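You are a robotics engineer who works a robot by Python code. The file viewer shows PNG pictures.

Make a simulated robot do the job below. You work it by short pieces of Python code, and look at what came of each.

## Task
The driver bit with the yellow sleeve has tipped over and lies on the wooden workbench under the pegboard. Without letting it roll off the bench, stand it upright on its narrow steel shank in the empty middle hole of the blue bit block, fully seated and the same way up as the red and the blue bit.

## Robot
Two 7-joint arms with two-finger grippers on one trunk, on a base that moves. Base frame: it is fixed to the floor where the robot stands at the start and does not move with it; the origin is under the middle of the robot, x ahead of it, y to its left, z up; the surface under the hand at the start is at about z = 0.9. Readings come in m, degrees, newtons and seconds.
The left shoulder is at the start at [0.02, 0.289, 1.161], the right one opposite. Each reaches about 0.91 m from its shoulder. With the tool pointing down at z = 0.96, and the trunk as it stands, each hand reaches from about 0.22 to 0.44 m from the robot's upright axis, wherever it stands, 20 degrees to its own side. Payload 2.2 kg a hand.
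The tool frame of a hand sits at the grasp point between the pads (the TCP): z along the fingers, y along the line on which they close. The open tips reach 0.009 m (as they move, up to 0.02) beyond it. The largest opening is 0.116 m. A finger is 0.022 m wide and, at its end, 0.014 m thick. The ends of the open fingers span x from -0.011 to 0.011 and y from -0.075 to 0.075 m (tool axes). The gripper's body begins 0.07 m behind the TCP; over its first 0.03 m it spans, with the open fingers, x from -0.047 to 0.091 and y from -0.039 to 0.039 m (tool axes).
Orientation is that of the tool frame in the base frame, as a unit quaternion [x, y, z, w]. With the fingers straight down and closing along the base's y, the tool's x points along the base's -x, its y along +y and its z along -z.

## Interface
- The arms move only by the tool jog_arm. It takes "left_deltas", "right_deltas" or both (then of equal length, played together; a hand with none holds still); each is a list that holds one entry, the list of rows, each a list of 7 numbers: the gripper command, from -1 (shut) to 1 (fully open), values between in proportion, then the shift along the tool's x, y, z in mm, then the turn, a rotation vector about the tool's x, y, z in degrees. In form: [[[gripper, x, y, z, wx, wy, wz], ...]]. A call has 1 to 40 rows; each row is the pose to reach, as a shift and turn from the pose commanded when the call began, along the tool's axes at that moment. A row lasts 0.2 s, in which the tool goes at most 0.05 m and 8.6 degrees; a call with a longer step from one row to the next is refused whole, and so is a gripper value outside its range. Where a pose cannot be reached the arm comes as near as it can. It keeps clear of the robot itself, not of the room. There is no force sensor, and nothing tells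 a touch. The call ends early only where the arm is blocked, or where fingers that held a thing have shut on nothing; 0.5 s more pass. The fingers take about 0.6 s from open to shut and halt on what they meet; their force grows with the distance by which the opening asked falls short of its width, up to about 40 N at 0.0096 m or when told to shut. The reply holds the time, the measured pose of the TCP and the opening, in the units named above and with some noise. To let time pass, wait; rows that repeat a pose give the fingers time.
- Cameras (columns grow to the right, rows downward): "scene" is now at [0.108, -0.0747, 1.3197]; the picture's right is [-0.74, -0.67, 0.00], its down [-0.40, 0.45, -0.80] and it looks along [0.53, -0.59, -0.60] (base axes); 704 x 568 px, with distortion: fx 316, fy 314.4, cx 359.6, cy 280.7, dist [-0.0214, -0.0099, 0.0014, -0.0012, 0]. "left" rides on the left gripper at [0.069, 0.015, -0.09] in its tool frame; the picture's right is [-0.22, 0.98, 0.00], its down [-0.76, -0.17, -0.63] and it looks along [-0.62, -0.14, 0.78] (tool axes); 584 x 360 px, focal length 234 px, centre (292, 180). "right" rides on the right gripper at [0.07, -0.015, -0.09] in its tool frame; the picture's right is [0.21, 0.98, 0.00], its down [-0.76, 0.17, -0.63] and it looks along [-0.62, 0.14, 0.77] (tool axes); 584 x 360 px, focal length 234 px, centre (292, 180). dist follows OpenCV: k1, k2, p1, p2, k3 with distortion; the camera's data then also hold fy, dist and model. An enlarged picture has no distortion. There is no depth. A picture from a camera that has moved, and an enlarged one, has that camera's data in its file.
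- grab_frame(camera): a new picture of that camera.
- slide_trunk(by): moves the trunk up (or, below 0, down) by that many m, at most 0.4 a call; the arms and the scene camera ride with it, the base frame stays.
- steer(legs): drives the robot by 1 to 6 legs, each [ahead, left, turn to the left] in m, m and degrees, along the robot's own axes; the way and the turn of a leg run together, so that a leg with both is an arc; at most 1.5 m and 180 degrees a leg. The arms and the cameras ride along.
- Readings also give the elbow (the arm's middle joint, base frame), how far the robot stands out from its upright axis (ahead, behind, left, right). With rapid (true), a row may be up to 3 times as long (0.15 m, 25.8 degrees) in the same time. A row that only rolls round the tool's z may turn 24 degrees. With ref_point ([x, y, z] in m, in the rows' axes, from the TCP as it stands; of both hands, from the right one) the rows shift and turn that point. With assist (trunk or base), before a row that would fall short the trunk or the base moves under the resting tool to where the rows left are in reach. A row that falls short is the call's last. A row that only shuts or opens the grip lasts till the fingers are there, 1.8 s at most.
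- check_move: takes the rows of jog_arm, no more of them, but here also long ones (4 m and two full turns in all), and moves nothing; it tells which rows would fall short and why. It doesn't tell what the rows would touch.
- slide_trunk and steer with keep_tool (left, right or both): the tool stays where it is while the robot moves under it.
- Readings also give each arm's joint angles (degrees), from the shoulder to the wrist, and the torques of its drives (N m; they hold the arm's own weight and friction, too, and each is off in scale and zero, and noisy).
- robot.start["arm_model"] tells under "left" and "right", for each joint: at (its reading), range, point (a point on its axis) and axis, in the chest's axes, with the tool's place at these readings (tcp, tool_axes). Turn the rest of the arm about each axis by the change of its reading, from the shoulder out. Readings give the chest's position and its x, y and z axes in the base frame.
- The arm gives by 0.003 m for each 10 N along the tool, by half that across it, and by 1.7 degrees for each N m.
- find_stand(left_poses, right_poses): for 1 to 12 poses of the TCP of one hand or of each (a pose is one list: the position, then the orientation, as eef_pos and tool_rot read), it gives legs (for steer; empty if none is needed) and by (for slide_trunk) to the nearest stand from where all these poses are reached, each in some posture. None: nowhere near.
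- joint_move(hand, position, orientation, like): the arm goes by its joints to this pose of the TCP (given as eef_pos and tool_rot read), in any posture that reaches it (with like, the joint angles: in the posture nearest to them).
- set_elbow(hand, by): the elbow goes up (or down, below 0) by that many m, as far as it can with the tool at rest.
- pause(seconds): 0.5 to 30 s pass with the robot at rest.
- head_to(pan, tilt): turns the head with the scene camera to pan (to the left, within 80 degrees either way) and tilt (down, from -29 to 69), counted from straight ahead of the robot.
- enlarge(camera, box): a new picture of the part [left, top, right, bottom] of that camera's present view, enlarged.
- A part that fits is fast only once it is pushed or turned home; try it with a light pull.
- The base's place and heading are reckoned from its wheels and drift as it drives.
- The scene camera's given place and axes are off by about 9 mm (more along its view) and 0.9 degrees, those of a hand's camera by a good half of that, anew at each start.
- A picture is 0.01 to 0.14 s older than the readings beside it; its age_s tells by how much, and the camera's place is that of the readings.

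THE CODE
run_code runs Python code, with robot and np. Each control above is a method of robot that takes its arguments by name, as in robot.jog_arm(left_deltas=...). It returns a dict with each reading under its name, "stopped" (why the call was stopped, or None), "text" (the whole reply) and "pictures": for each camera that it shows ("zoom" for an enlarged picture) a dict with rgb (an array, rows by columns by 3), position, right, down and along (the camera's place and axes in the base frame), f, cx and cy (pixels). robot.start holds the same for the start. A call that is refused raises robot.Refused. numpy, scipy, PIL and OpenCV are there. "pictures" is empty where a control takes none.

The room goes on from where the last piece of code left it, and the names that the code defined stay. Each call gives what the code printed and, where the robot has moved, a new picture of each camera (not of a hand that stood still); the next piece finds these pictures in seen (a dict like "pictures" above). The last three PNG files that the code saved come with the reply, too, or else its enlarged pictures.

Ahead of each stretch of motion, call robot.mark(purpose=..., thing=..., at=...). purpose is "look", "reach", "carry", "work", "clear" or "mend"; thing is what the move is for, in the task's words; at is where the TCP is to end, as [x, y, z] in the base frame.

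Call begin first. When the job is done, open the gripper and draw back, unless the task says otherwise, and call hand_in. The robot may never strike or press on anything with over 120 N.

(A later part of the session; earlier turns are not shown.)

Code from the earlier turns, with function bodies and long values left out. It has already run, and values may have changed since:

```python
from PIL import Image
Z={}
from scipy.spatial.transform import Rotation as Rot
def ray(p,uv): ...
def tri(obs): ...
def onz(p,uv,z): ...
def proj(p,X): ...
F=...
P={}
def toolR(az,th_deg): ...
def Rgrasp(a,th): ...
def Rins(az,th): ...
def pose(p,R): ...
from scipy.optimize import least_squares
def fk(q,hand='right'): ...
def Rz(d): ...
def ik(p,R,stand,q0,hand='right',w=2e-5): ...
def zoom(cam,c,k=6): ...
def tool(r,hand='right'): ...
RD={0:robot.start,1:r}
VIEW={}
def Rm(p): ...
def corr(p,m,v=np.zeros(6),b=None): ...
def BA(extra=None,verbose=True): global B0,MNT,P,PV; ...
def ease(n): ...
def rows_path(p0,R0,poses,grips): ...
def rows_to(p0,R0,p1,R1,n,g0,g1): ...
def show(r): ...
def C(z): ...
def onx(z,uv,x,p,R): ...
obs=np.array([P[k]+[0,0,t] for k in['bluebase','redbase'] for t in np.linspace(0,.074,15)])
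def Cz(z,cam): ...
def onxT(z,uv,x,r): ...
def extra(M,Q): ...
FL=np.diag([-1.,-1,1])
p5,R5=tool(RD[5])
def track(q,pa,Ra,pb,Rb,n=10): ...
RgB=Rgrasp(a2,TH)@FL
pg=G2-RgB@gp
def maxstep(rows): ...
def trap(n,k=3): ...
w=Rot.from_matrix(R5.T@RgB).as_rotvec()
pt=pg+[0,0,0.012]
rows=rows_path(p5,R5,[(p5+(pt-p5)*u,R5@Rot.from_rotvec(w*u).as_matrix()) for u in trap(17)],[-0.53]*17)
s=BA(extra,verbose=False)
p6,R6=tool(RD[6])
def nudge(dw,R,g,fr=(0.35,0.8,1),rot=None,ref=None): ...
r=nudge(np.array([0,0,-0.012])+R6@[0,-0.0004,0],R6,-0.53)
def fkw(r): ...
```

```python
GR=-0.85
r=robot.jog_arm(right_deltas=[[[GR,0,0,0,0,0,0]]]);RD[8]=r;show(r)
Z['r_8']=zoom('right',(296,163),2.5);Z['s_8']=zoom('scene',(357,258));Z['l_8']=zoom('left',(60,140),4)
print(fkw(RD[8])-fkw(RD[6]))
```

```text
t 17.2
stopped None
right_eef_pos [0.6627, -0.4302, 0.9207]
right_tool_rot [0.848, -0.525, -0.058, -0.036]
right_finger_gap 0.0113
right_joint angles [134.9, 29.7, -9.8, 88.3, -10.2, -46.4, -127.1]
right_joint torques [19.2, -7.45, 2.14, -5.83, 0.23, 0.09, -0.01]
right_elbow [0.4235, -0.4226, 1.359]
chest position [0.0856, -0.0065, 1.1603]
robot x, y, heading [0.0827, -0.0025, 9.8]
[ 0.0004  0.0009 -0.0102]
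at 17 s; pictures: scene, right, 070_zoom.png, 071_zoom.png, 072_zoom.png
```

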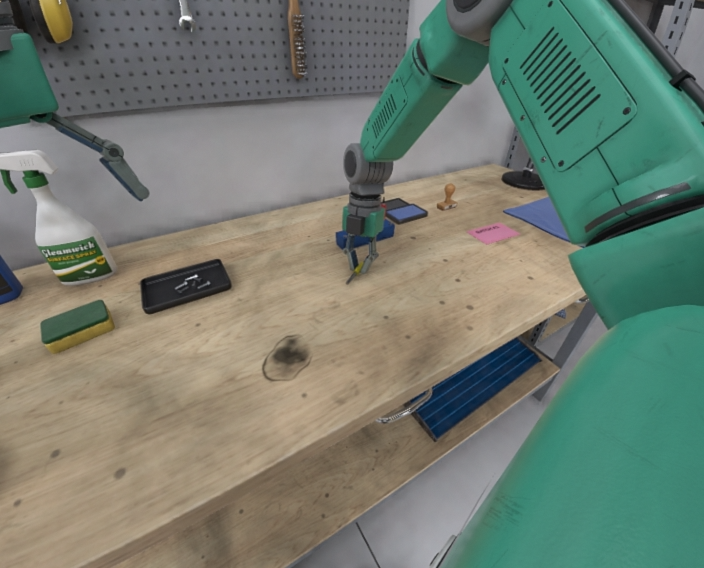

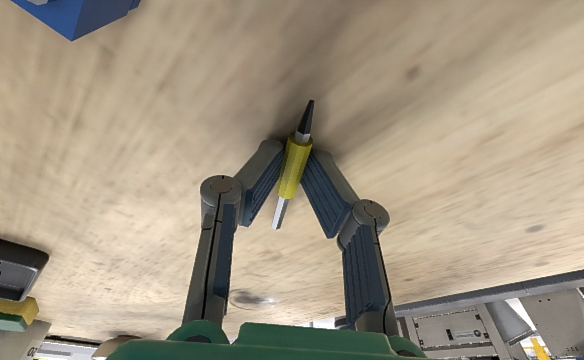

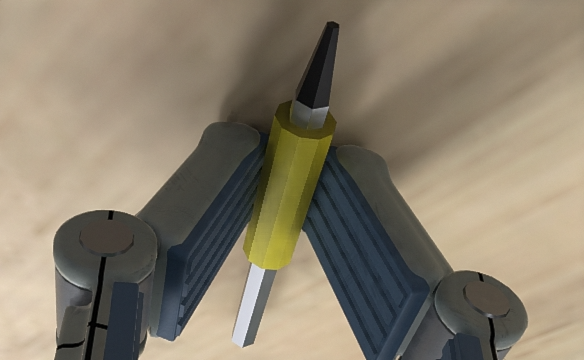

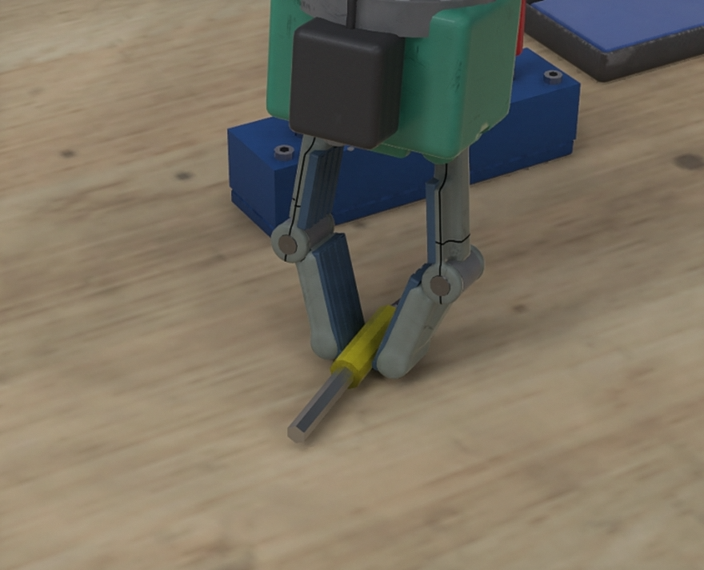

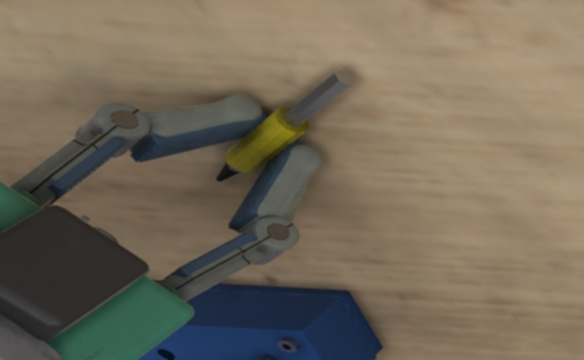

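```python
robot.mark(purpose='carry',thing='driver bit with the yellow sleeve',at=[0.744,-0.522,0.971])
r=nudge([0,0,0.012],R6,GR,fr=(0.15,0.5,0.85,1));RD[9]=r;show(r)
Z['r_9']=zoom('right',(296,163),2.5);Z['s_9']=zoom('scene',(357,258))
Image.fromarray(np.hstack([Z['r_8']['rgb'][:,190:400],Z['r_9']['rgb'][:,190:400]])).resize((840,720),Image.LANCZOS).save('cmp.png')
Image.fromarray(Z['s_9']['rgb']).save('s9.png')
```

```text
t 18.5
stopped None
right_eef_pos [0.6631, -0.4317, 0.9336]
right_tool_rot [0.848, -0.525, -0.058, -0.036]
right_finger_gap 0.0113
right_joint angles [136.2, 29.5, -10.1, 88.2, -10.4, -47.6, -127.0]
right_joint torques [19.65, -7.52, 2.02, -6.53, 0.15, -0.03, -0.03]
right_elbow [0.4189, -0.4252, 1.3638]
chest position [0.0859, -0.0066, 1.1603]
robot x, y, heading [0.0827, -0.0025, 9.8]
at 18 s; pictures: scene, right, cmp.png, s9.png
```

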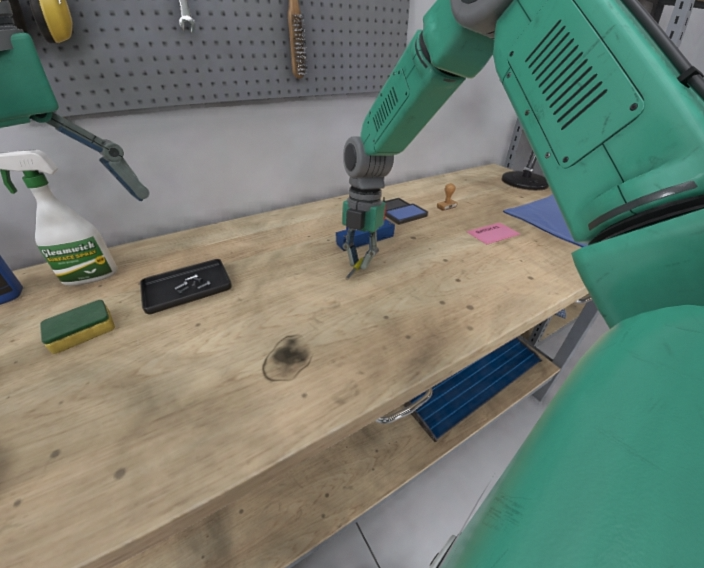

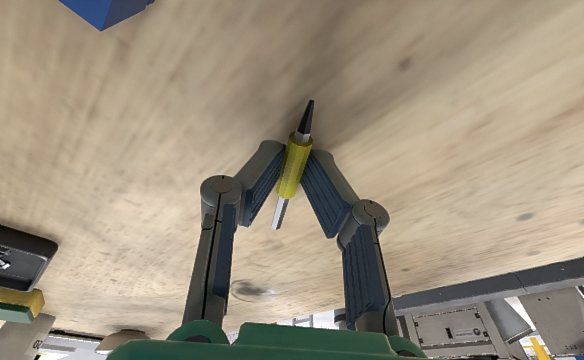

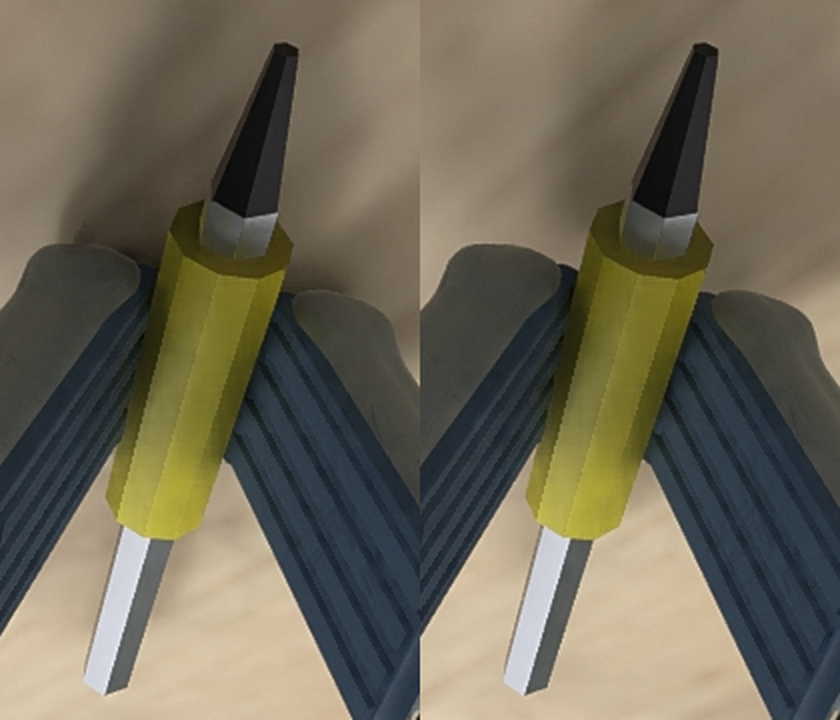

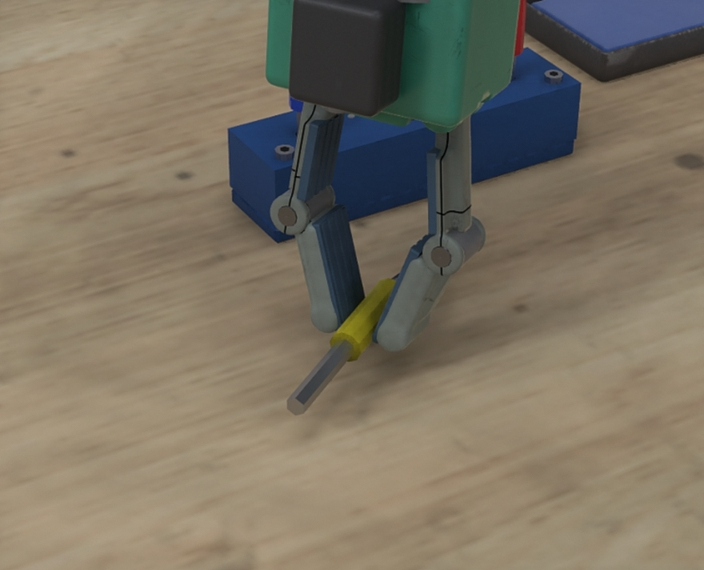

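```python
import cv2
def ymask(im):
    im=im.astype(float);return np.clip(((im[...,0]+im[...,1])/2-im[...,2])/(im[...,:2].mean(2)+1)-0.3,0,0.25)/0.25
for k in['r_8','r_9']:
    m=ymask(Z[k]['rgb'])[95:275,238:342];yy,xx=np.indices(m.shape);print(m.sum(),(m*xx).sum()/m.sum(),(m*yy).sum()/m.sum())
VIEW['r_8']=('right',8);VIEW['s_8']=('scene',8);VIEW['l_8']=('left',8)
F['tip8']=[('r_8',(332.7,24.5)),('l_8',(219,178.5))]
F['end8']=[('r_8',(243.5,341)),('s_8',(297,433.5)),('l_8',(345,77.5))]
F['slv8']=[('s_8',(345.3,373.5)),('l_8',(294,119.5))]
F['scrR']+=[('s_8',(553.5,74))];F['scrB']+=[('s_8',(284.3,149)),('l_8',(287,346))]
extra1=extra
def extra(M,Q): return extra1(M,Q)+[(np.linalg.norm(Q['tip8']-Q['end8'])-0.1001)/.0002]+list((Q['slv8']-Q['end8']-0.398*(Q['tip8']-Q['end8']))/.0002)
s=BA(extra,verbose=False);print(s.cost)
p8=np.mean([RD[7]['right_eef_pos'],RD[8]['right_eef_pos']],0);p8[2]=0.9207
eT=R6.T@(P['end8']-p8);aT=R6.T@(P['tip8']-P['end8']);aT/=np.linalg.norm(aT);gT=eT+0.061*aT;print(P['tip8'],P['end8'],eT,aT,gT)
aT[1]=0;aT/=np.linalg.norm(aT);th=np.degrees(np.arcsin(-aT[2]));print(th)
Rf=Rins(-8,th)@FL;print(Rf@aT)
p9=p8+[0,0,0.012];G0=p9+R6@gT;G3=P['hole']+[0,0,0.061+0.008]
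B=[G0,G0+[0,0,0.07],np.array([0.655,-0.512,1.02]),G3]
n=20;u=ease(n);kk=np.r_[0,trap(17,4),1,1];w=Rot.from_matrix(R6.T@Rf).as_rotvec();poses=[]
for t,k in zip(u,kk):
    X=(1-t)**3*B[0]+3*t*(1-t)**2*B[1]+3*t*t*(1-t)*B[2]+t**3*B[3]
    R=R6@Rot.from_rotvec(w*k).as_matrix();poses.append((X-R@gT,R))
pts=np.array([eT+aT*t for t in np.linspace(0,.1,6)]+[[x,y,z] for x in(-.012,.012) for y,z in[(.02,.02),(-.02,.02),(.04,-.025),(-.04,-.025)]]+[[x,y,z] for x in(-.047,0,.04,.095) for y in(-.04,0,.04) for z in(-.07,-.12)]+[[-.06,0,-.21]])
for p,R in poses[::2]+poses[-1:]:
    W=p+pts@R.T;print(p,W[0],round(W[:,2].min(),4),round(np.linalg.norm(W[:,None]-obs,axis=2).min(),3))
rows=rows_path(p9,R6,poses,[GR]*n);print(maxstep(rows))
print(robot.check_move(right_deltas=[rows])['text'])
```

```text
8107.258450064107 48.31106057654681 91.13802169087383
8062.611298156705 48.17323054292645 91.69129504679596
105.51835482336269
[ 0.6789 -0.4633  0.9053] [ 0.633  -0.3742  0.9069] [-0.0611  0.0017  0.0223] [ 0.9927 -0.0137 -0.1197] [-0.0006  0.0009  0.015 ]
6.874022946489578
[ 0. -0.  1.]
[ 0.6629 -0.4304  0.934 ] [ 0.633  -0.3742  0.9202] 0.9125 0.037
[ 0.6619 -0.4302  0.944 ] [ 0.631  -0.3762  0.9252] 0.9226 0.033
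[ 0.6595 -0.4326  0.9611] [ 0.6278 -0.3845  0.931 ] 0.931 0.051
[ 0.6575 -0.4416  0.9807] [ 0.628  -0.4017  0.9387] 0.9387 0.082
[ 0.6591 -0.4578  0.9981] [ 0.6348 -0.4273  0.946 ] 0.946 0.078
[ 0.6673 -0.4779  1.0096] [ 0.6509 -0.4573  0.9501] 0.9501 0.067
[ 0.6837 -0.4969  1.014 ] [ 0.6773 -0.4859  0.9501] 0.9501 0.054
[ 0.7059 -0.5106  1.0121] [ 0.7111 -0.5086  0.9473] 0.9473 0.041
[ 0.728  -0.5179  1.0082] [ 0.7409 -0.5208  0.9444] 0.9444 0.031
[ 0.742  -0.5204  1.0058] [ 0.7564 -0.5241  0.9424] 0.9424 0.029
[ 0.7439 -0.5206  1.0054] [ 0.7583 -0.5244  0.9421] 0.9421 0.029
(np.float64(13.134879670730808), np.float64(7.378296563902421))
every row is in reach
at 18 s; pictures: scene
```

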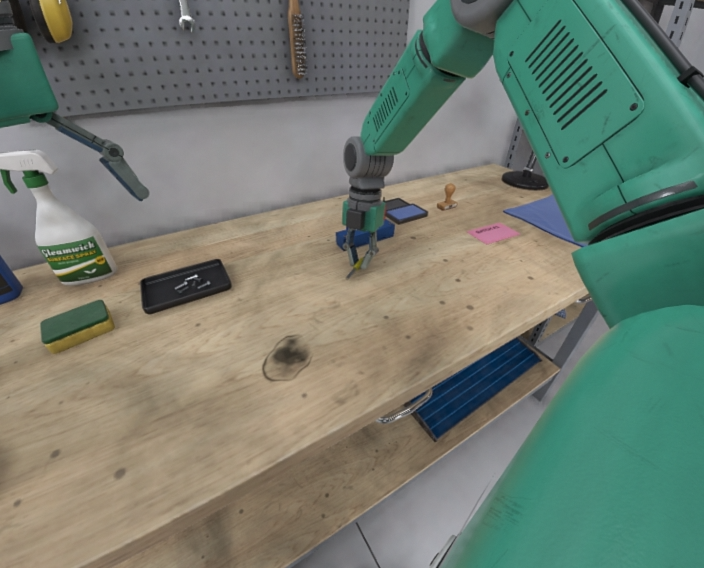

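```python
pf,Rf=poses[-1]
robot.mark(purpose='carry',thing='driver bit with the yellow sleeve',at=[float(v) for v in pf-[0,0,0.035]])
r=robot.jog_arm(right_deltas=[rows]);RD[10]=r;show(r);print(pf,Rot.from_matrix(Rf).as_quat())
Z['r_10']=zoom('right',(296,163),2.5);Z['rh_10']=zoom('right',(276,226));Z['s_10']=zoom('scene',(366,215));Z['l_10']=zoom('left',(48,200),4)
```

```text
t 22.8
stopped None
right_eef_pos [0.7425, -0.52, 1.0064]
right_tool_rot [0.747, -0.053, 0.661, 0.047]
right_finger_gap 0.0113
right_joint angles [121.4, 12.1, -37.0, 110.2, -14.4, 75.4, -152.0]
right_joint torques [19.65, -4.18, -4.9, -4.0, 0.64, 1.16, 0.03]
right_elbow [0.478, -0.3255, 1.324]
chest position [0.0867, -0.0069, 1.1599]
robot x, y, heading [0.0827, -0.0025, 9.8]
[ 0.7439 -0.5206  1.0054] [ 0.7464 -0.0522  0.6618  0.0463]
at 23 s; pictures: scene, right, 082_zoom.png, 083_zoom.png, 084_zoom.png
```

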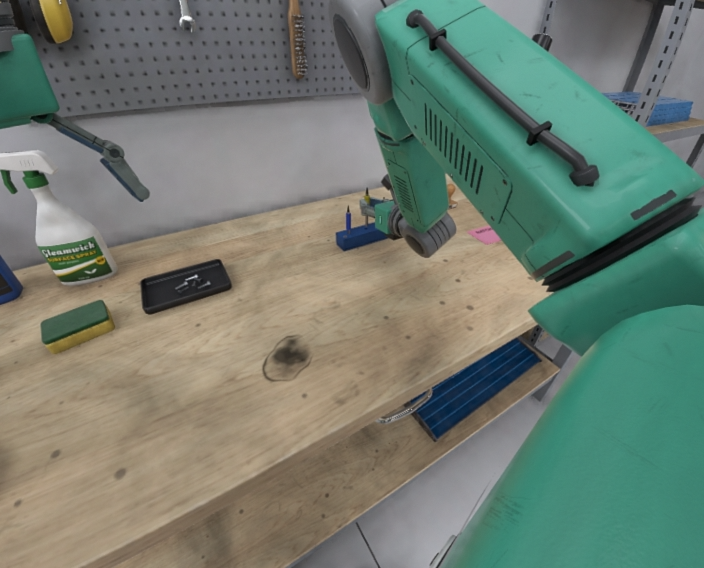

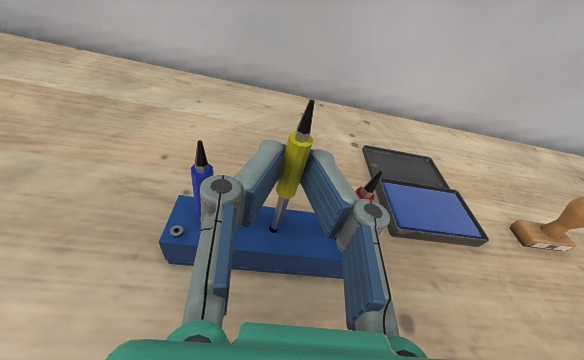

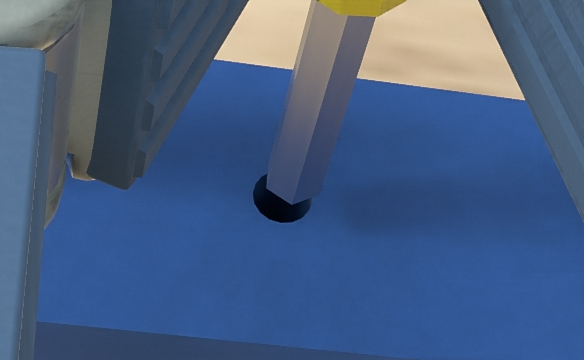

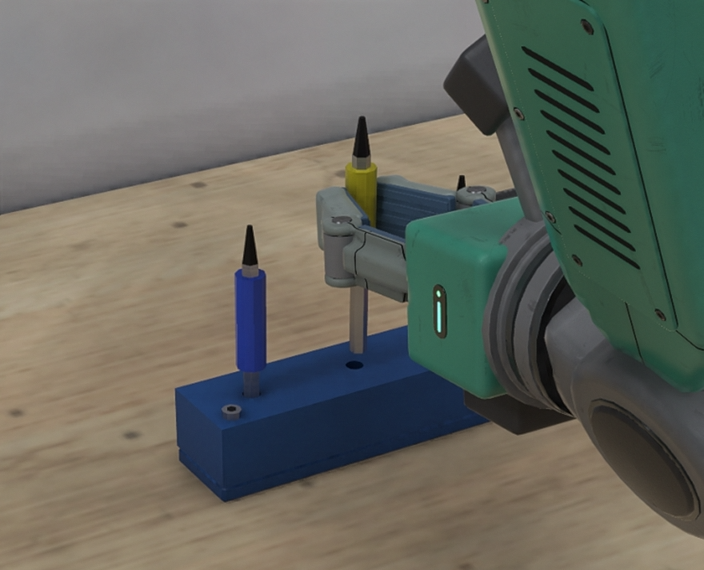

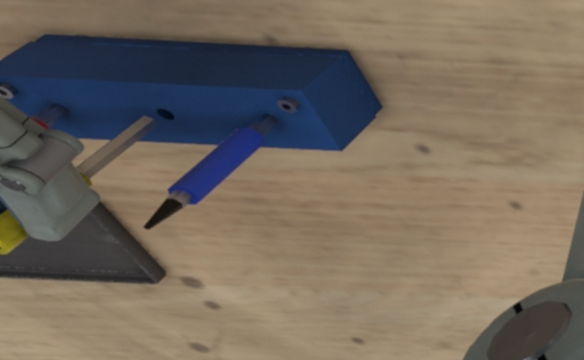

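```python
Z['lh_10']=zoom('left',(48,187))
def crop(z,c,h,k,over=None,gain=1.5):
    x0,y0=int(c[0])-h,int(c[1])-h
    im=np.array(Image.fromarray(Z[z]['rgb']).crop((x0,y0,x0+2*h,y0+2*h)).resize((2*h*k,2*h*k),Image.BICUBIC))
    im=np.clip(im*gain,0,255).astype(np.uint8).copy()
    for pts_,col in (over or []):
        for q in pts_:
            cv2.circle(im,(int(round((q[0]-x0)*k-.5)),int(round((q[1]-y0)*k-.5))),1,col,-1)
    print(z,x0,y0,k);return im
Image.fromarray(np.hstack([crop('rh_10',(288,188),50,5),crop('s_10',(356,356),25,10),crop('lh_10',(235,166),50,5)])).save('cmp.png')
Image.fromarray(np.hstack([Z['r_9']['rgb'][:,190:400],Z['r_10']['rgb'][:,190:400]])).resize((840,720),Image.LANCZOS).save('cmp2.png')
Image.fromarray(Z['r_10']['rgb']).save('cmp3.png')
```

```text
rh_10 238 138 5
s_10 331 331 10
lh_10 185 116 5
at 23 s; pictures: cmp.png, cmp2.png, cmp3.png
```

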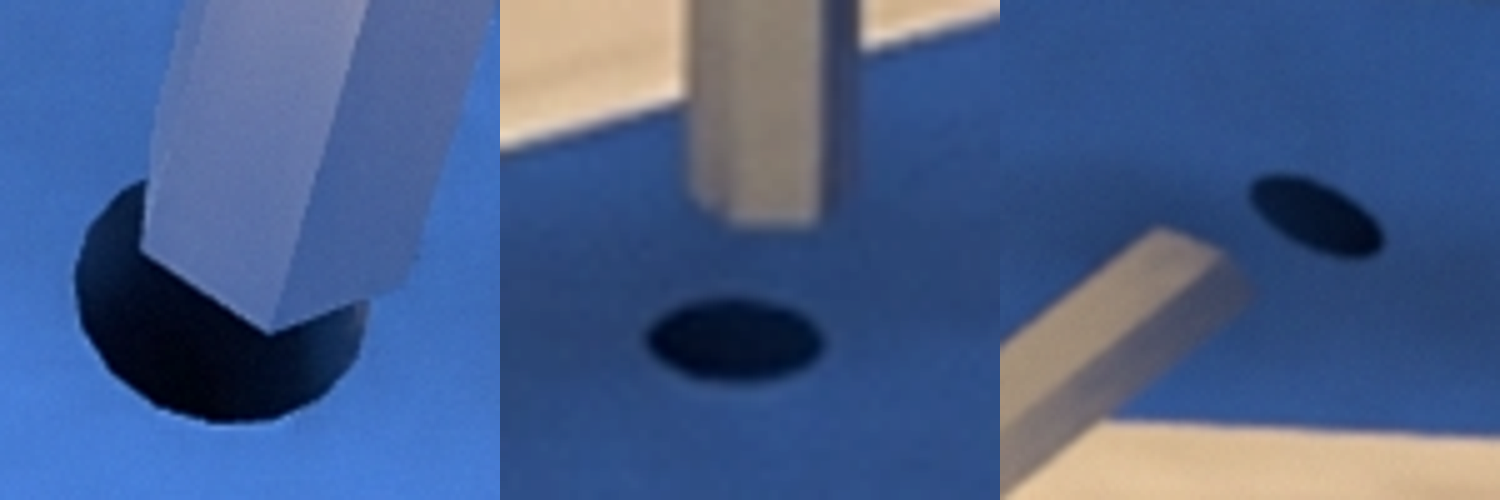

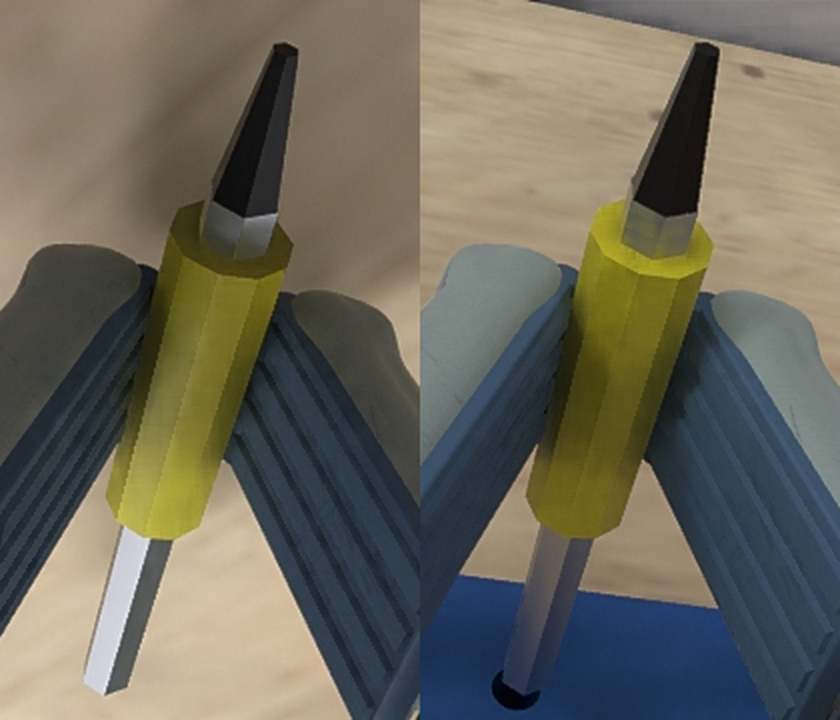

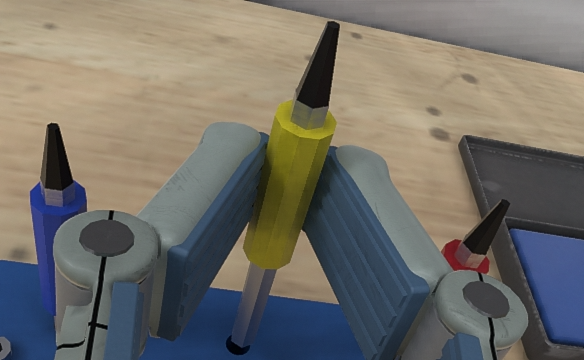

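```python
for k in['r_10','rh_10']:VIEW[k]=('right',10)
VIEW['s_10']=('scene',10);VIEW['lh_10']=('left',10)
c=Cz('rh_10','right')
rim=np.array([(146,179),(110,199),(85,233),(75,275),(80,315),(99,358),(130,390),(175,415),(228,424),(282,417),(325,392),(357,348),(366,305)])/5+[238,138]
W=np.array([onz(c,q,P['hole'][2]) for q in rim])[:,:2]
sf=least_squares(lambda x:np.linalg.norm(W-x[:2],axis=1)-x[2],np.r_[W.mean(0),.004],x_scale=1e-3,gtol=None);print('hole',sf.x*1000,sf.fun.std()*1000)
hr=proj(c,np.r_[sf.x[:2],P['hole'][2]]);print(hr)
F['hole']+=[('rh_10',tuple(hr)),('s_10',(354.5,365.0)),('lh_10',(248.4,159.2))]
F['end10']=[('rh_10',(293.8,178.2)),('s_10',(358.4,350.3)),('lh_10',(223.4,170.2))]
F['tip10']=[('r_10',(333.5,24.3)),('s_10',(362,117.5))]
F['bluetip']+=[('r_10',(52.5,125.7)),('s_10',(250,225.7))]
F['redtip']+=[('r_10',(505,202)),('s_10',(461.5,176))]
F['scrB']+=[('s_10',(231.5,408.7))]
extra2=extra
def extra(M,Q): return extra2(M,Q)+[(np.linalg.norm(Q['tip10']-Q['end10'])-0.1001)/.0002]
s=BA(extra,verbose=False);print(s.cost,PV[('right',10)])
for k in['hole','end10','tip10','bluetip','redtip','bluebase','redbase']:print(k,P[k])
def offset(obs,X):
    A=[];b=[]
    for c,d in obs:
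        J=np.column_stack([(proj(c,X+1e-4*e)-proj(c,X-1e-4*e))/2e-4 for e in np.eye(3)]);A.append(J);b+=list(d)
    A=np.vstack(A);x=np.linalg.lstsq(A,np.array(b),rcond=None)[0];return x*1000,A@x-b
print(offset([(C(z),np.array(dict(F['end10'])[z])-dict(F['hole'])[z]) for z in['rh_10','s_10','lh_10']],P['hole']+[0,0,.003]))
d=P['tip10']-P['end10'];print('lean',np.degrees(d[:2]/d[2]))
print('hex side',np.linalg.norm(np.diff([onz(c,np.array(q)/5+[238,138],P['end10'][2]) for q in[(140,248),(269,335),(408,287)]],axis=0),axis=1)*1000)
```

```text
hole [ 761.9958 -526.0976    3.7839] 0.027586561940495972
[282.0664 196.3126]
109.04791589918638 [-0.0001  0.0004 -0.0002  0.0001  0.0001  0.0004]
hole [ 0.7593 -0.5246  0.9355]
end10 [ 0.7571 -0.5246  0.9432]
tip10 [ 0.7572 -0.5237  1.0433]
bluetip [ 0.765  -0.4751  1.0087]
redtip [ 0.7535 -0.5744  1.0086]
bluebase [ 0.7648 -0.4748  0.9359]
redbase [ 0.7535 -0.5745  0.9355]
(array([-2.1698, -0.0765,  7.8713]), array([ 0.0141, -0.1235, -0.1139, -0.2025, -0.0125, -0.5067]))
lean [0.0522 0.5506]
hex side [3.8071 3.7717]
at 23 s; pictures: none, as the robot has not moved
```

```python
p10,R10=tool(RD[10]);eT=np.array([-0.061,0.0007,0.0225])
r=nudge([0.00217,0.00008,-0.0060],Rf,GR,rot=[0.55,0,0],ref=eT);RD[11]=r;show(r)
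def look(i):
    Z[f'rh_{i}']=zoom('right',(276,226));Z[f's_{i}']=zoom('scene',(366,215));Z[f'lh_{i}']=zoom('left',(48,187))
    Image.fromarray(np.hstack([crop(f'rh_{i}',(288,188),50,5),crop(f's_{i}',(356,356),25,10),crop(f'lh_{i}',(235,166),50,5)])).save('cmp.png')
look(11)
```

```text
t 23.7
stopped None
right_eef_pos [0.7453, -0.5216, 0.9999]
right_tool_rot [0.746, -0.055, 0.662, 0.044]
right_finger_gap 0.0113
right_joint angles [120.4, 12.5, -36.4, 109.4, -14.0, 75.7, -151.9]
right_joint torques [19.63, -4.14, -4.66, -4.42, 0.74, 1.31, 0.0]
right_elbow [0.4779, -0.3252, 1.3175]
chest position [0.0866, -0.0069, 1.1599]
robot x, y, heading [0.0827, -0.0025, 9.8]
rh_11 238 138 5
s_11 331 331 10
lh_11 185 116 5
at 24 s; pictures: scene, right, cmp.png
```

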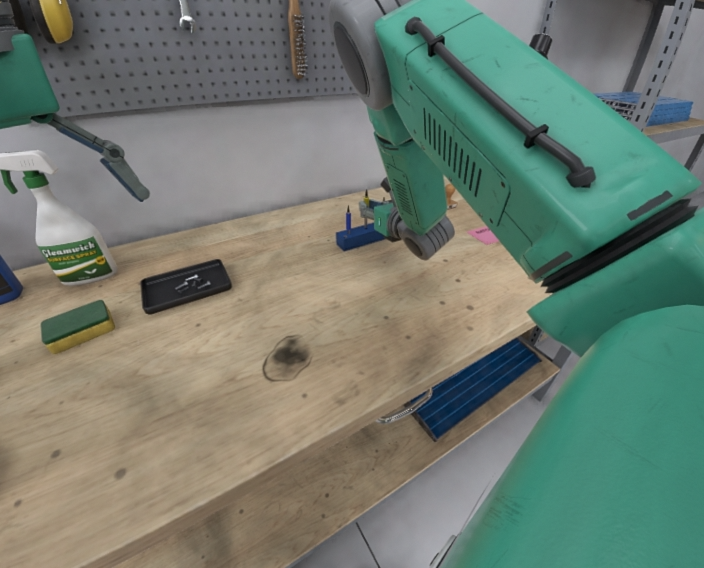

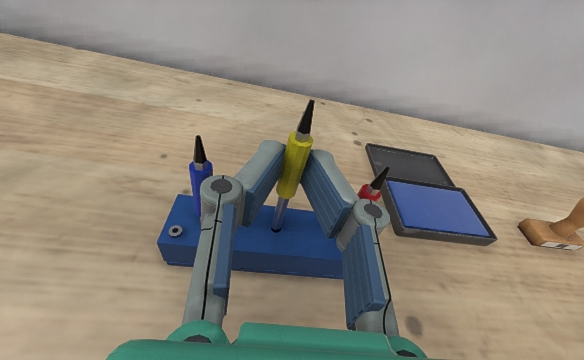

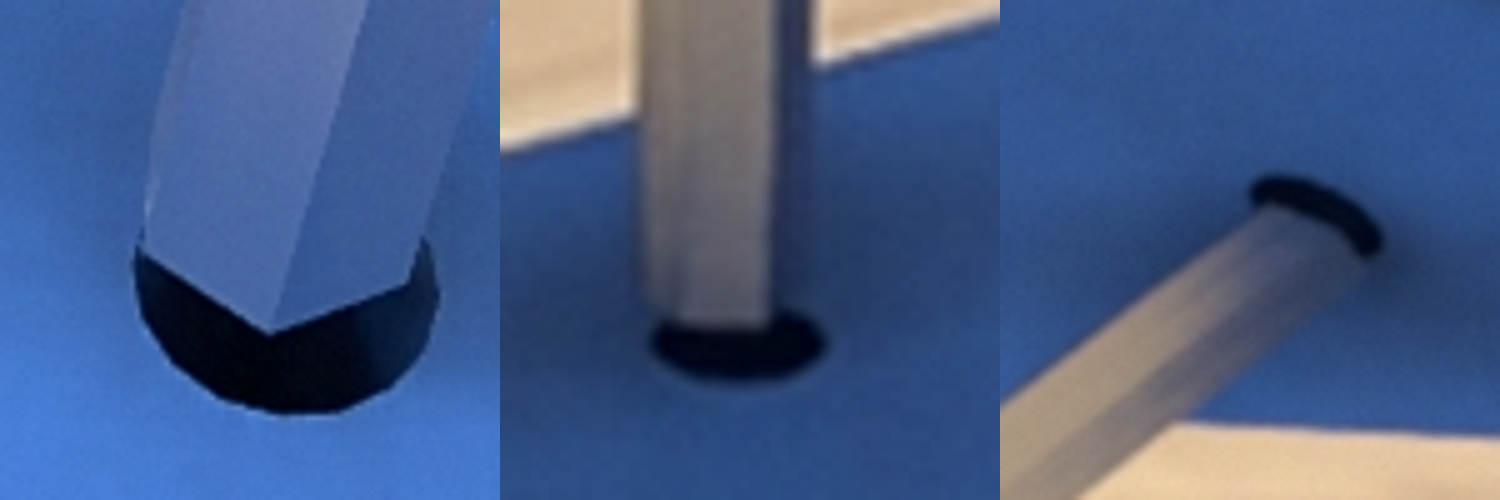

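```python
def holefit(z,rim):
    c=Cz(z,'right');rim=np.array(rim)/5+[238,138]
    W=np.array([onz(c,q,P['hole'][2]) for q in rim])[:,:2]
    sf=least_squares(lambda x:np.linalg.norm(W-x[:2],axis=1)-x[2],np.r_[W.mean(0),.004],x_scale=1e-3,gtol=None);print('hole',sf.x*1000,sf.fun.std()*1000)
    return proj(c,np.r_[sf.x[:2],P['hole'][2]])
hr=holefit('rh_11',[(134,255),(137,300),(152,338),(185,375),(228,402),(280,415),(335,410),(388,388),(423,347),(439,295),(432,248)])
print(offset([(Cz('rh_11','right'),np.array((293.8,178.2))-hr),(Cz('s_11','scene'),(-1.05,-4.6)),(Cz('lh_11','left'),(-2,6.4))],P['hole']))
```

```text
hole [ 758.263  -523.1369    3.7541] 0.01918945917223839
(array([0.8801, 0.4363, 2.0974]), array([ 0.1672,  0.102 , -0.9478, -0.3484, -0.0651, -0.3236]))
at 24 s; pictures: none, as the robot has not moved
```

```python
look(12)
def shift(za,zb,box,rng=40):
    x0,y0,x1,y1=box;k=8
    A=cv2.resize(Z[za]['rgb'][y0:y1,x0:x1],None,fx=k,fy=k,interpolation=cv2.INTER_CUBIC)
    Bm=cv2.resize(Z[zb]['rgb'][y0-rng:y1+rng,x0-rng:x1+rng],None,fx=k,fy=k,interpolation=cv2.INTER_CUBIC)
    m=cv2.matchTemplate(Bm,A,cv2.TM_CCOEFF_NORMED);_,v,_,l=cv2.minMaxLoc(m);return np.array(l)/k-rng,round(v,3)
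for e in (11,12):
    print(e,'scene tip',shift('s_10',f's_{e}',(350,140,374,175),20),'shank',shift('s_10',f's_{e}',(345,305,372,325),15),'screw',shift('s_10',f's_{e}',(215,380,265,425),5))
    print('left',shift('lh_10',f'lh_{e}',(100,235,150,280),40),shift('lh_10',f'lh_{e}',(410,125,450,165),5))
print(shift('rh_11','rh_12',(262,208,330,230),10))
```

```text
rh_12 238 138 5
s_12 331 331 10
lh_12 185 116 5
11 scene tip (array([-3.625, 11.875]), 0.99) shank (array([-4.625,  1.25 ]), 0.991) screw (array([0.25, 0.  ]), 0.991)
left (array([23.375, -6.375]), 0.963) (array([-0.125,  0.   ]), 0.996)
12 scene tip (array([-3.625, 11.875]), 0.99) shank (array([-4.625,  1.125]), 0.991) screw (array([0.25, 0.  ]), 0.991)
left (array([23.375, -6.375]), 0.962) (array([-0.125,  0.   ]), 0.995)
(array([0., 0.]), 1.0)
at 24 s; pictures: cmp.png
```

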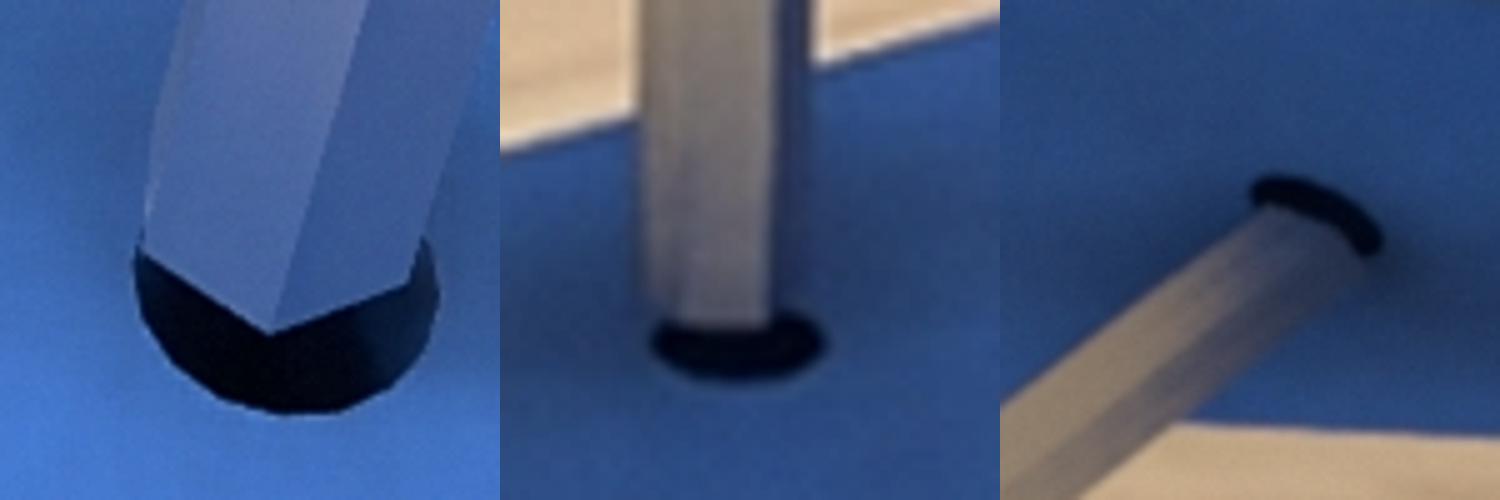

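```python
r=nudge([-0.00085,-0.00044,-0.0013],Rf,GR,fr=(0.7,1));RD[13]=r;show(r);look(13)
```

```text
t 24.2
stopped None
right_eef_pos [0.7423, -0.5217, 0.9977]
right_tool_rot [0.746, -0.055, 0.662, 0.044]
right_finger_gap 0.0113
right_joint angles [120.2, 12.6, -36.4, 109.4, -14.0, 75.9, -151.9]
right_joint torques [19.6, -4.11, -4.46, -4.47, 0.79, 1.33, -0.04]
right_elbow [0.4802, -0.3276, 1.317]
chest position [0.0866, -0.007, 1.1599]
robot x, y, heading [0.0827, -0.0025, 9.8]
rh_13 238 138 5
s_13 331 331 10
lh_13 185 116 5
at 24 s; pictures: scene, cmp.png
```

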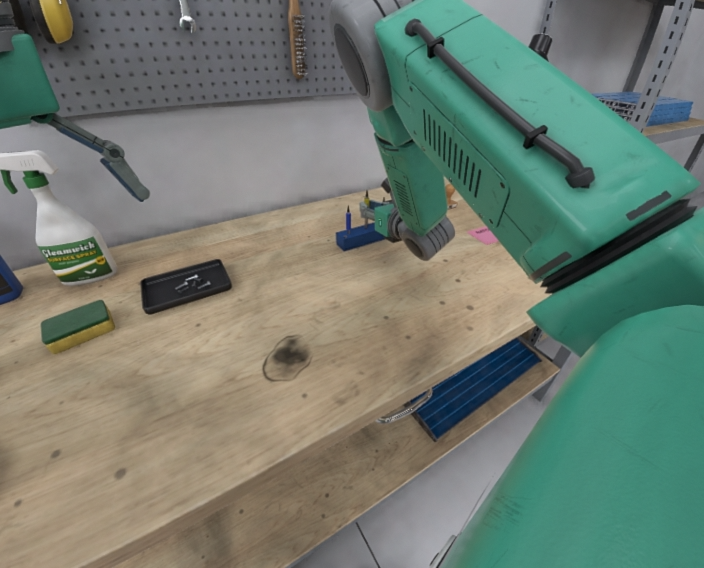

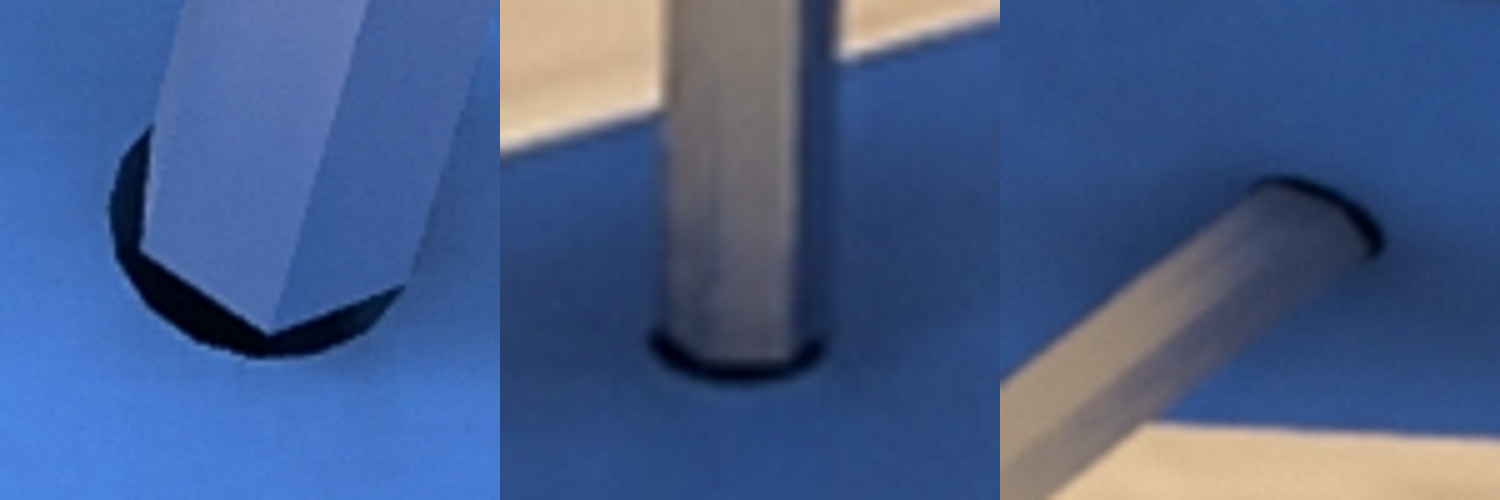

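```python
hr=holefit('rh_13',[(151,127),(121,160),(109,202),(112,245),(128,284),(160,319),(203,345),(255,359),(312,354),(366,333),(402,290)]);print(hr)
e=13
print(e,'scene tip',shift('s_10',f's_{e}',(350,140,374,175),20),'shank',shift('s_10',f's_{e}',(345,305,372,325),15),'screw',shift('s_10',f's_{e}',(215,380,265,425),5))
print('left',shift('lh_10',f'lh_{e}',(100,235,150,280),40),shift('lh_10',f'lh_{e}',(410,125,450,165),5))
print(offset([(Cz('rh_13','right'),np.array((293.8,178.2))-hr),(Cz('s_13','scene'),(0.9,-1.2)),(Cz('lh_13','left'),(-2,2.8))],P['hole']))
```

```text
hole [ 755.5365 -523.723     3.7533] 0.024427468869556556
[290.4111 182.6072]
13 scene tip (array([-1., 16.]), 0.986) shank (array([-2.125,  1.375]), 0.99) screw (array([0.125, 0.125]), 0.993)
left (array([ 23.875, -11.25 ]), 0.955) (array([0.25, 0.25]), 0.994)
(array([ 0.2666, -0.3569,  0.6123]), array([ 0.1072, -0.1201, -0.6044, -0.577 ,  0.0037, -0.9503]))
at 24 s; pictures: none, as the robot has not moved
```

```python
def wrows(ds,g=None,R=None):
    R=Rf if R is None else R
    return [[GR if g is None else g]+[float(v) for v in R.T@np.array(d)]+[0,0,0] for d in ds]
Rf=Rot.from_euler('x',0.55,degrees=True).as_matrix()@Rf
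r=robot.jog_arm(right_deltas=[wrows([(-.12,.3,0),(-.12,.3,-1),(-.12,.3,-2.4)])]);RD[14]=r;show(r);look(14)
e=14
print(e,'scene tip',shift('s_10',f's_{e}',(350,140,374,175),30))
```

```text
t 25.0
stopped None
right_eef_pos [0.7428, -0.5218, 0.9973]
right_tool_rot [0.746, -0.055, 0.663, 0.044]
right_finger_gap 0.0113
right_joint angles [119.9, 12.7, -36.3, 109.2, -13.7, 76.2, -151.9]
right_joint torques [17.29, -3.68, -3.33, -3.18, 0.11, 0.52, 0.0]
right_elbow [0.4791, -0.3271, 1.3183]
chest position [0.0862, -0.0067, 1.16]
robot x, y, heading [0.0827, -0.0025, 9.8]
rh_14 238 138 5
s_14 331 331 10
lh_14 185 116 5
14 scene tip (array([-1.5 , 18.25]), 0.986)
at 25 s; pictures: scene, cmp.png
```

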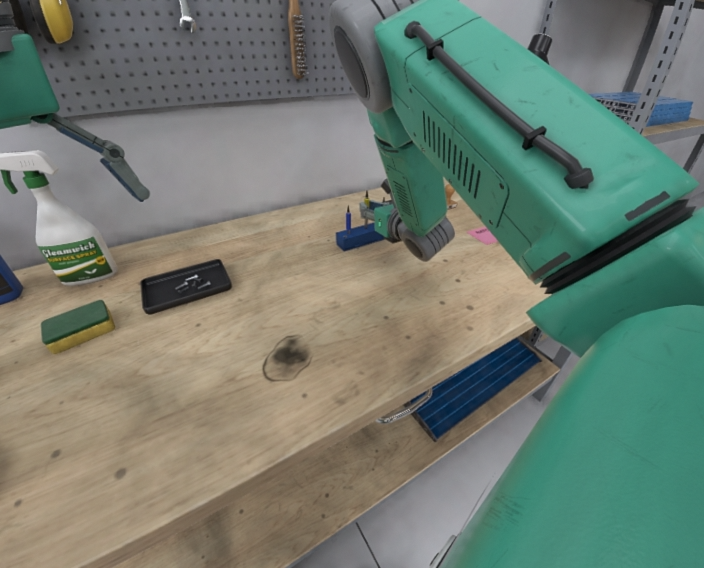

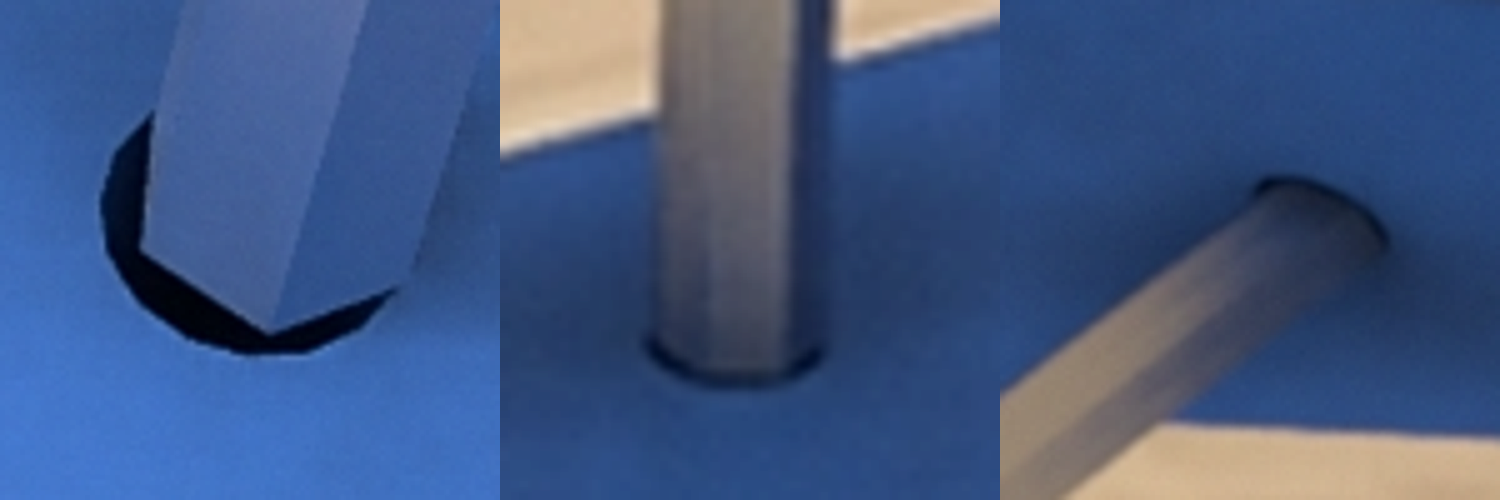

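```python
hr=holefit('rh_14',[(154,112),(112,155),(100,198),(103,240),(120,280),(152,316),(196,343),(248,356),(304,352),(358,330),(394,292)]);print(hr)
c=Cz('rh_14','right');print(1000*(onz(c,(293.8,178.2),P['hole'][2])-onz(c,hr,P['hole'][2])))
print([1000*(onz(c,np.array(q)/5+[238,138],P['hole'][2])-onz(c,hr,P['hole'][2])) for q in[(140,248),(269,335),(408,287)]])
def force(ra,rb):
    q=np.array(rb['right_joint angles']);Rc=np.array(rb['chest axes']).T
    def pt(q): x,R,_=fk(q);return Rc@(x+R@eT)
    J=np.column_stack([(pt(q+.1*e)-pt(q-.1*e))/np.radians(.2) for e in np.eye(7)])
    dt=np.array(rb['right_joint torques'])-np.array(ra['right_joint torques']);w=np.array([1,1,1,1,3,3,3])
    return -np.linalg.lstsq(J.T*w[:,None],dt*w,rcond=None)[0]
print(force(RD[13],RD[14]))
```

```text
hole [ 758.3389 -523.5835    3.8018] 0.014877849729166837
[289.2211 181.9243]
[ 0.5329 -0.5983  0.    ]
[array([-0.8355,  2.882 ,  0.    ]), array([-3.1916, -0.1014,  0.    ]), array([-1.8265, -3.5954,  0.    ])]
[ 0.1046 -0.9881  4.4329]
at 25 s; pictures: none, as the robot has not moved
```

```python
r=robot.jog_arm(right_deltas=[wrows([(-.25,.25,.9),(-.55,.55,.9)])]);RD[15]=r;show(r);look(15)
e=15
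print(e,'scene tip',shift('s_10',f's_{e}',(350,140,374,175),30),force(RD[13],r))
```

```text
t 25.5
stopped None
right_eef_pos [0.7427, -0.5216, 0.9973]
right_tool_rot [0.744, -0.054, 0.664, 0.044]
right_finger_gap 0.0113
right_joint angles [119.9, 12.6, -36.3, 109.2, -13.7, 76.2, -152.0]
right_joint torques [17.95, -4.25, -3.88, -3.22, 0.27, 0.73, 0.03]
right_elbow [0.4791, -0.3271, 1.3183]
chest position [0.0862, -0.0067, 1.16]
robot x, y, heading [0.0827, -0.0025, 9.8]
rh_15 238 138 5
s_15 331 331 10
lh_15 185 116 5
15 scene tip (array([-1.5  , 18.625]), 0.986) [ 1.0929 -1.133   2.7382]
at 26 s; pictures: scene, cmp.png
```

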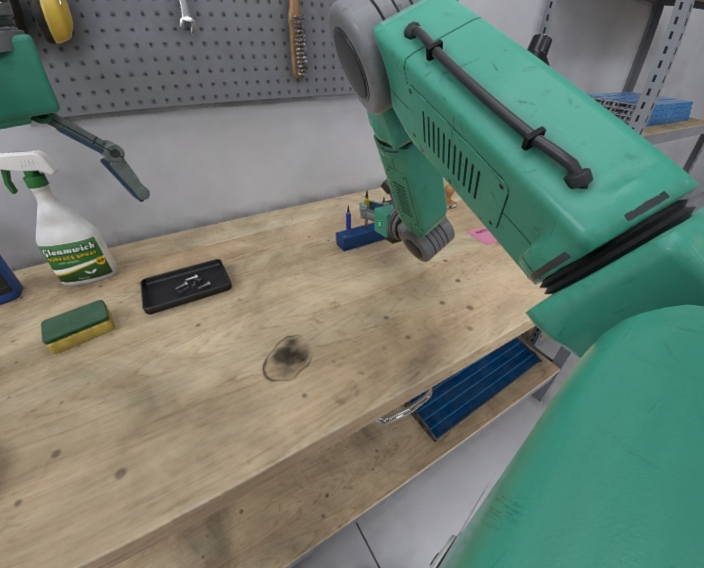

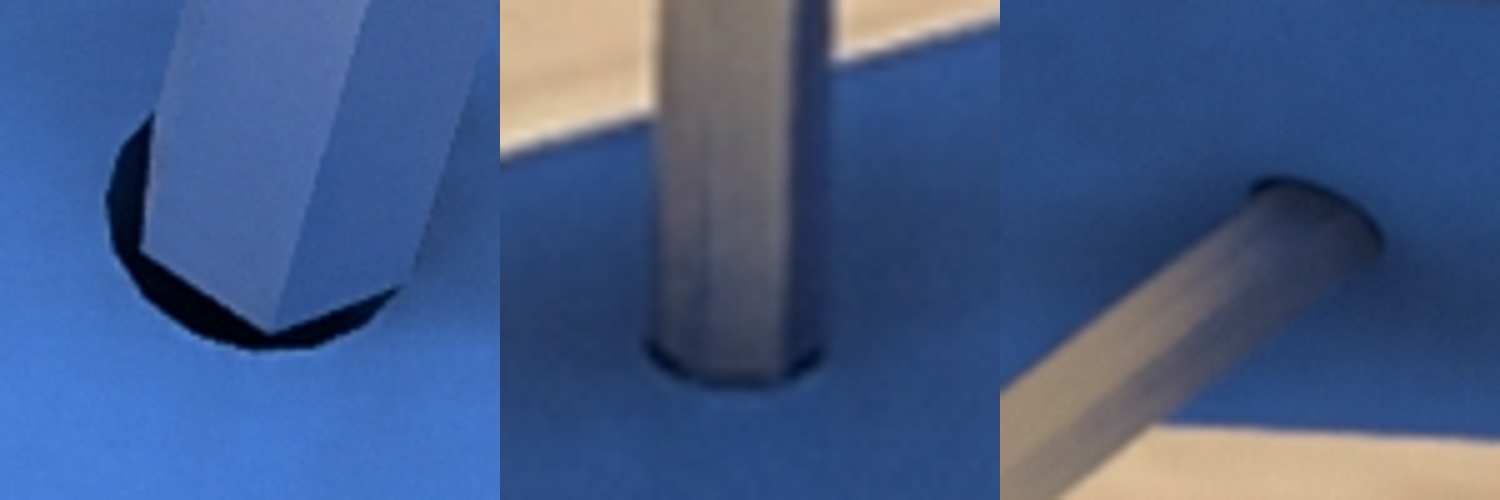

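```python
r=robot.jog_arm(right_deltas=[wrows([(-.2,.25,0),(-.42,.5,0)])]);RD[16]=r;show(r);look(16)
e=16
print(e,'scene tip',shift('s_10',f's_{e}',(350,140,374,175),30),force(RD[13],r))
```

```text
t 26.4
stopped None
right_eef_pos [0.7439, -0.5197, 0.9954]
right_tool_rot [0.747, -0.055, 0.661, 0.045]
right_finger_gap 0.0113
right_joint angles [119.9, 12.4, -36.3, 109.5, -13.6, 76.1, -152.0]
right_joint torques [20.67, -5.35, -4.12, -3.87, 0.52, 1.48, 0.06]
right_elbow [0.4807, -0.3248, 1.3133]
chest position [0.0866, -0.0072, 1.1599]
robot x, y, heading [0.0827, -0.0025, 9.8]
rh_16 238 138 5
s_16 331 331 10
lh_16 185 116 5
16 scene tip (array([-1.25, 23.5 ]), 0.988) [ 2.5641 -2.2843 -1.8958]
at 26 s; pictures: scene, cmp.png
```

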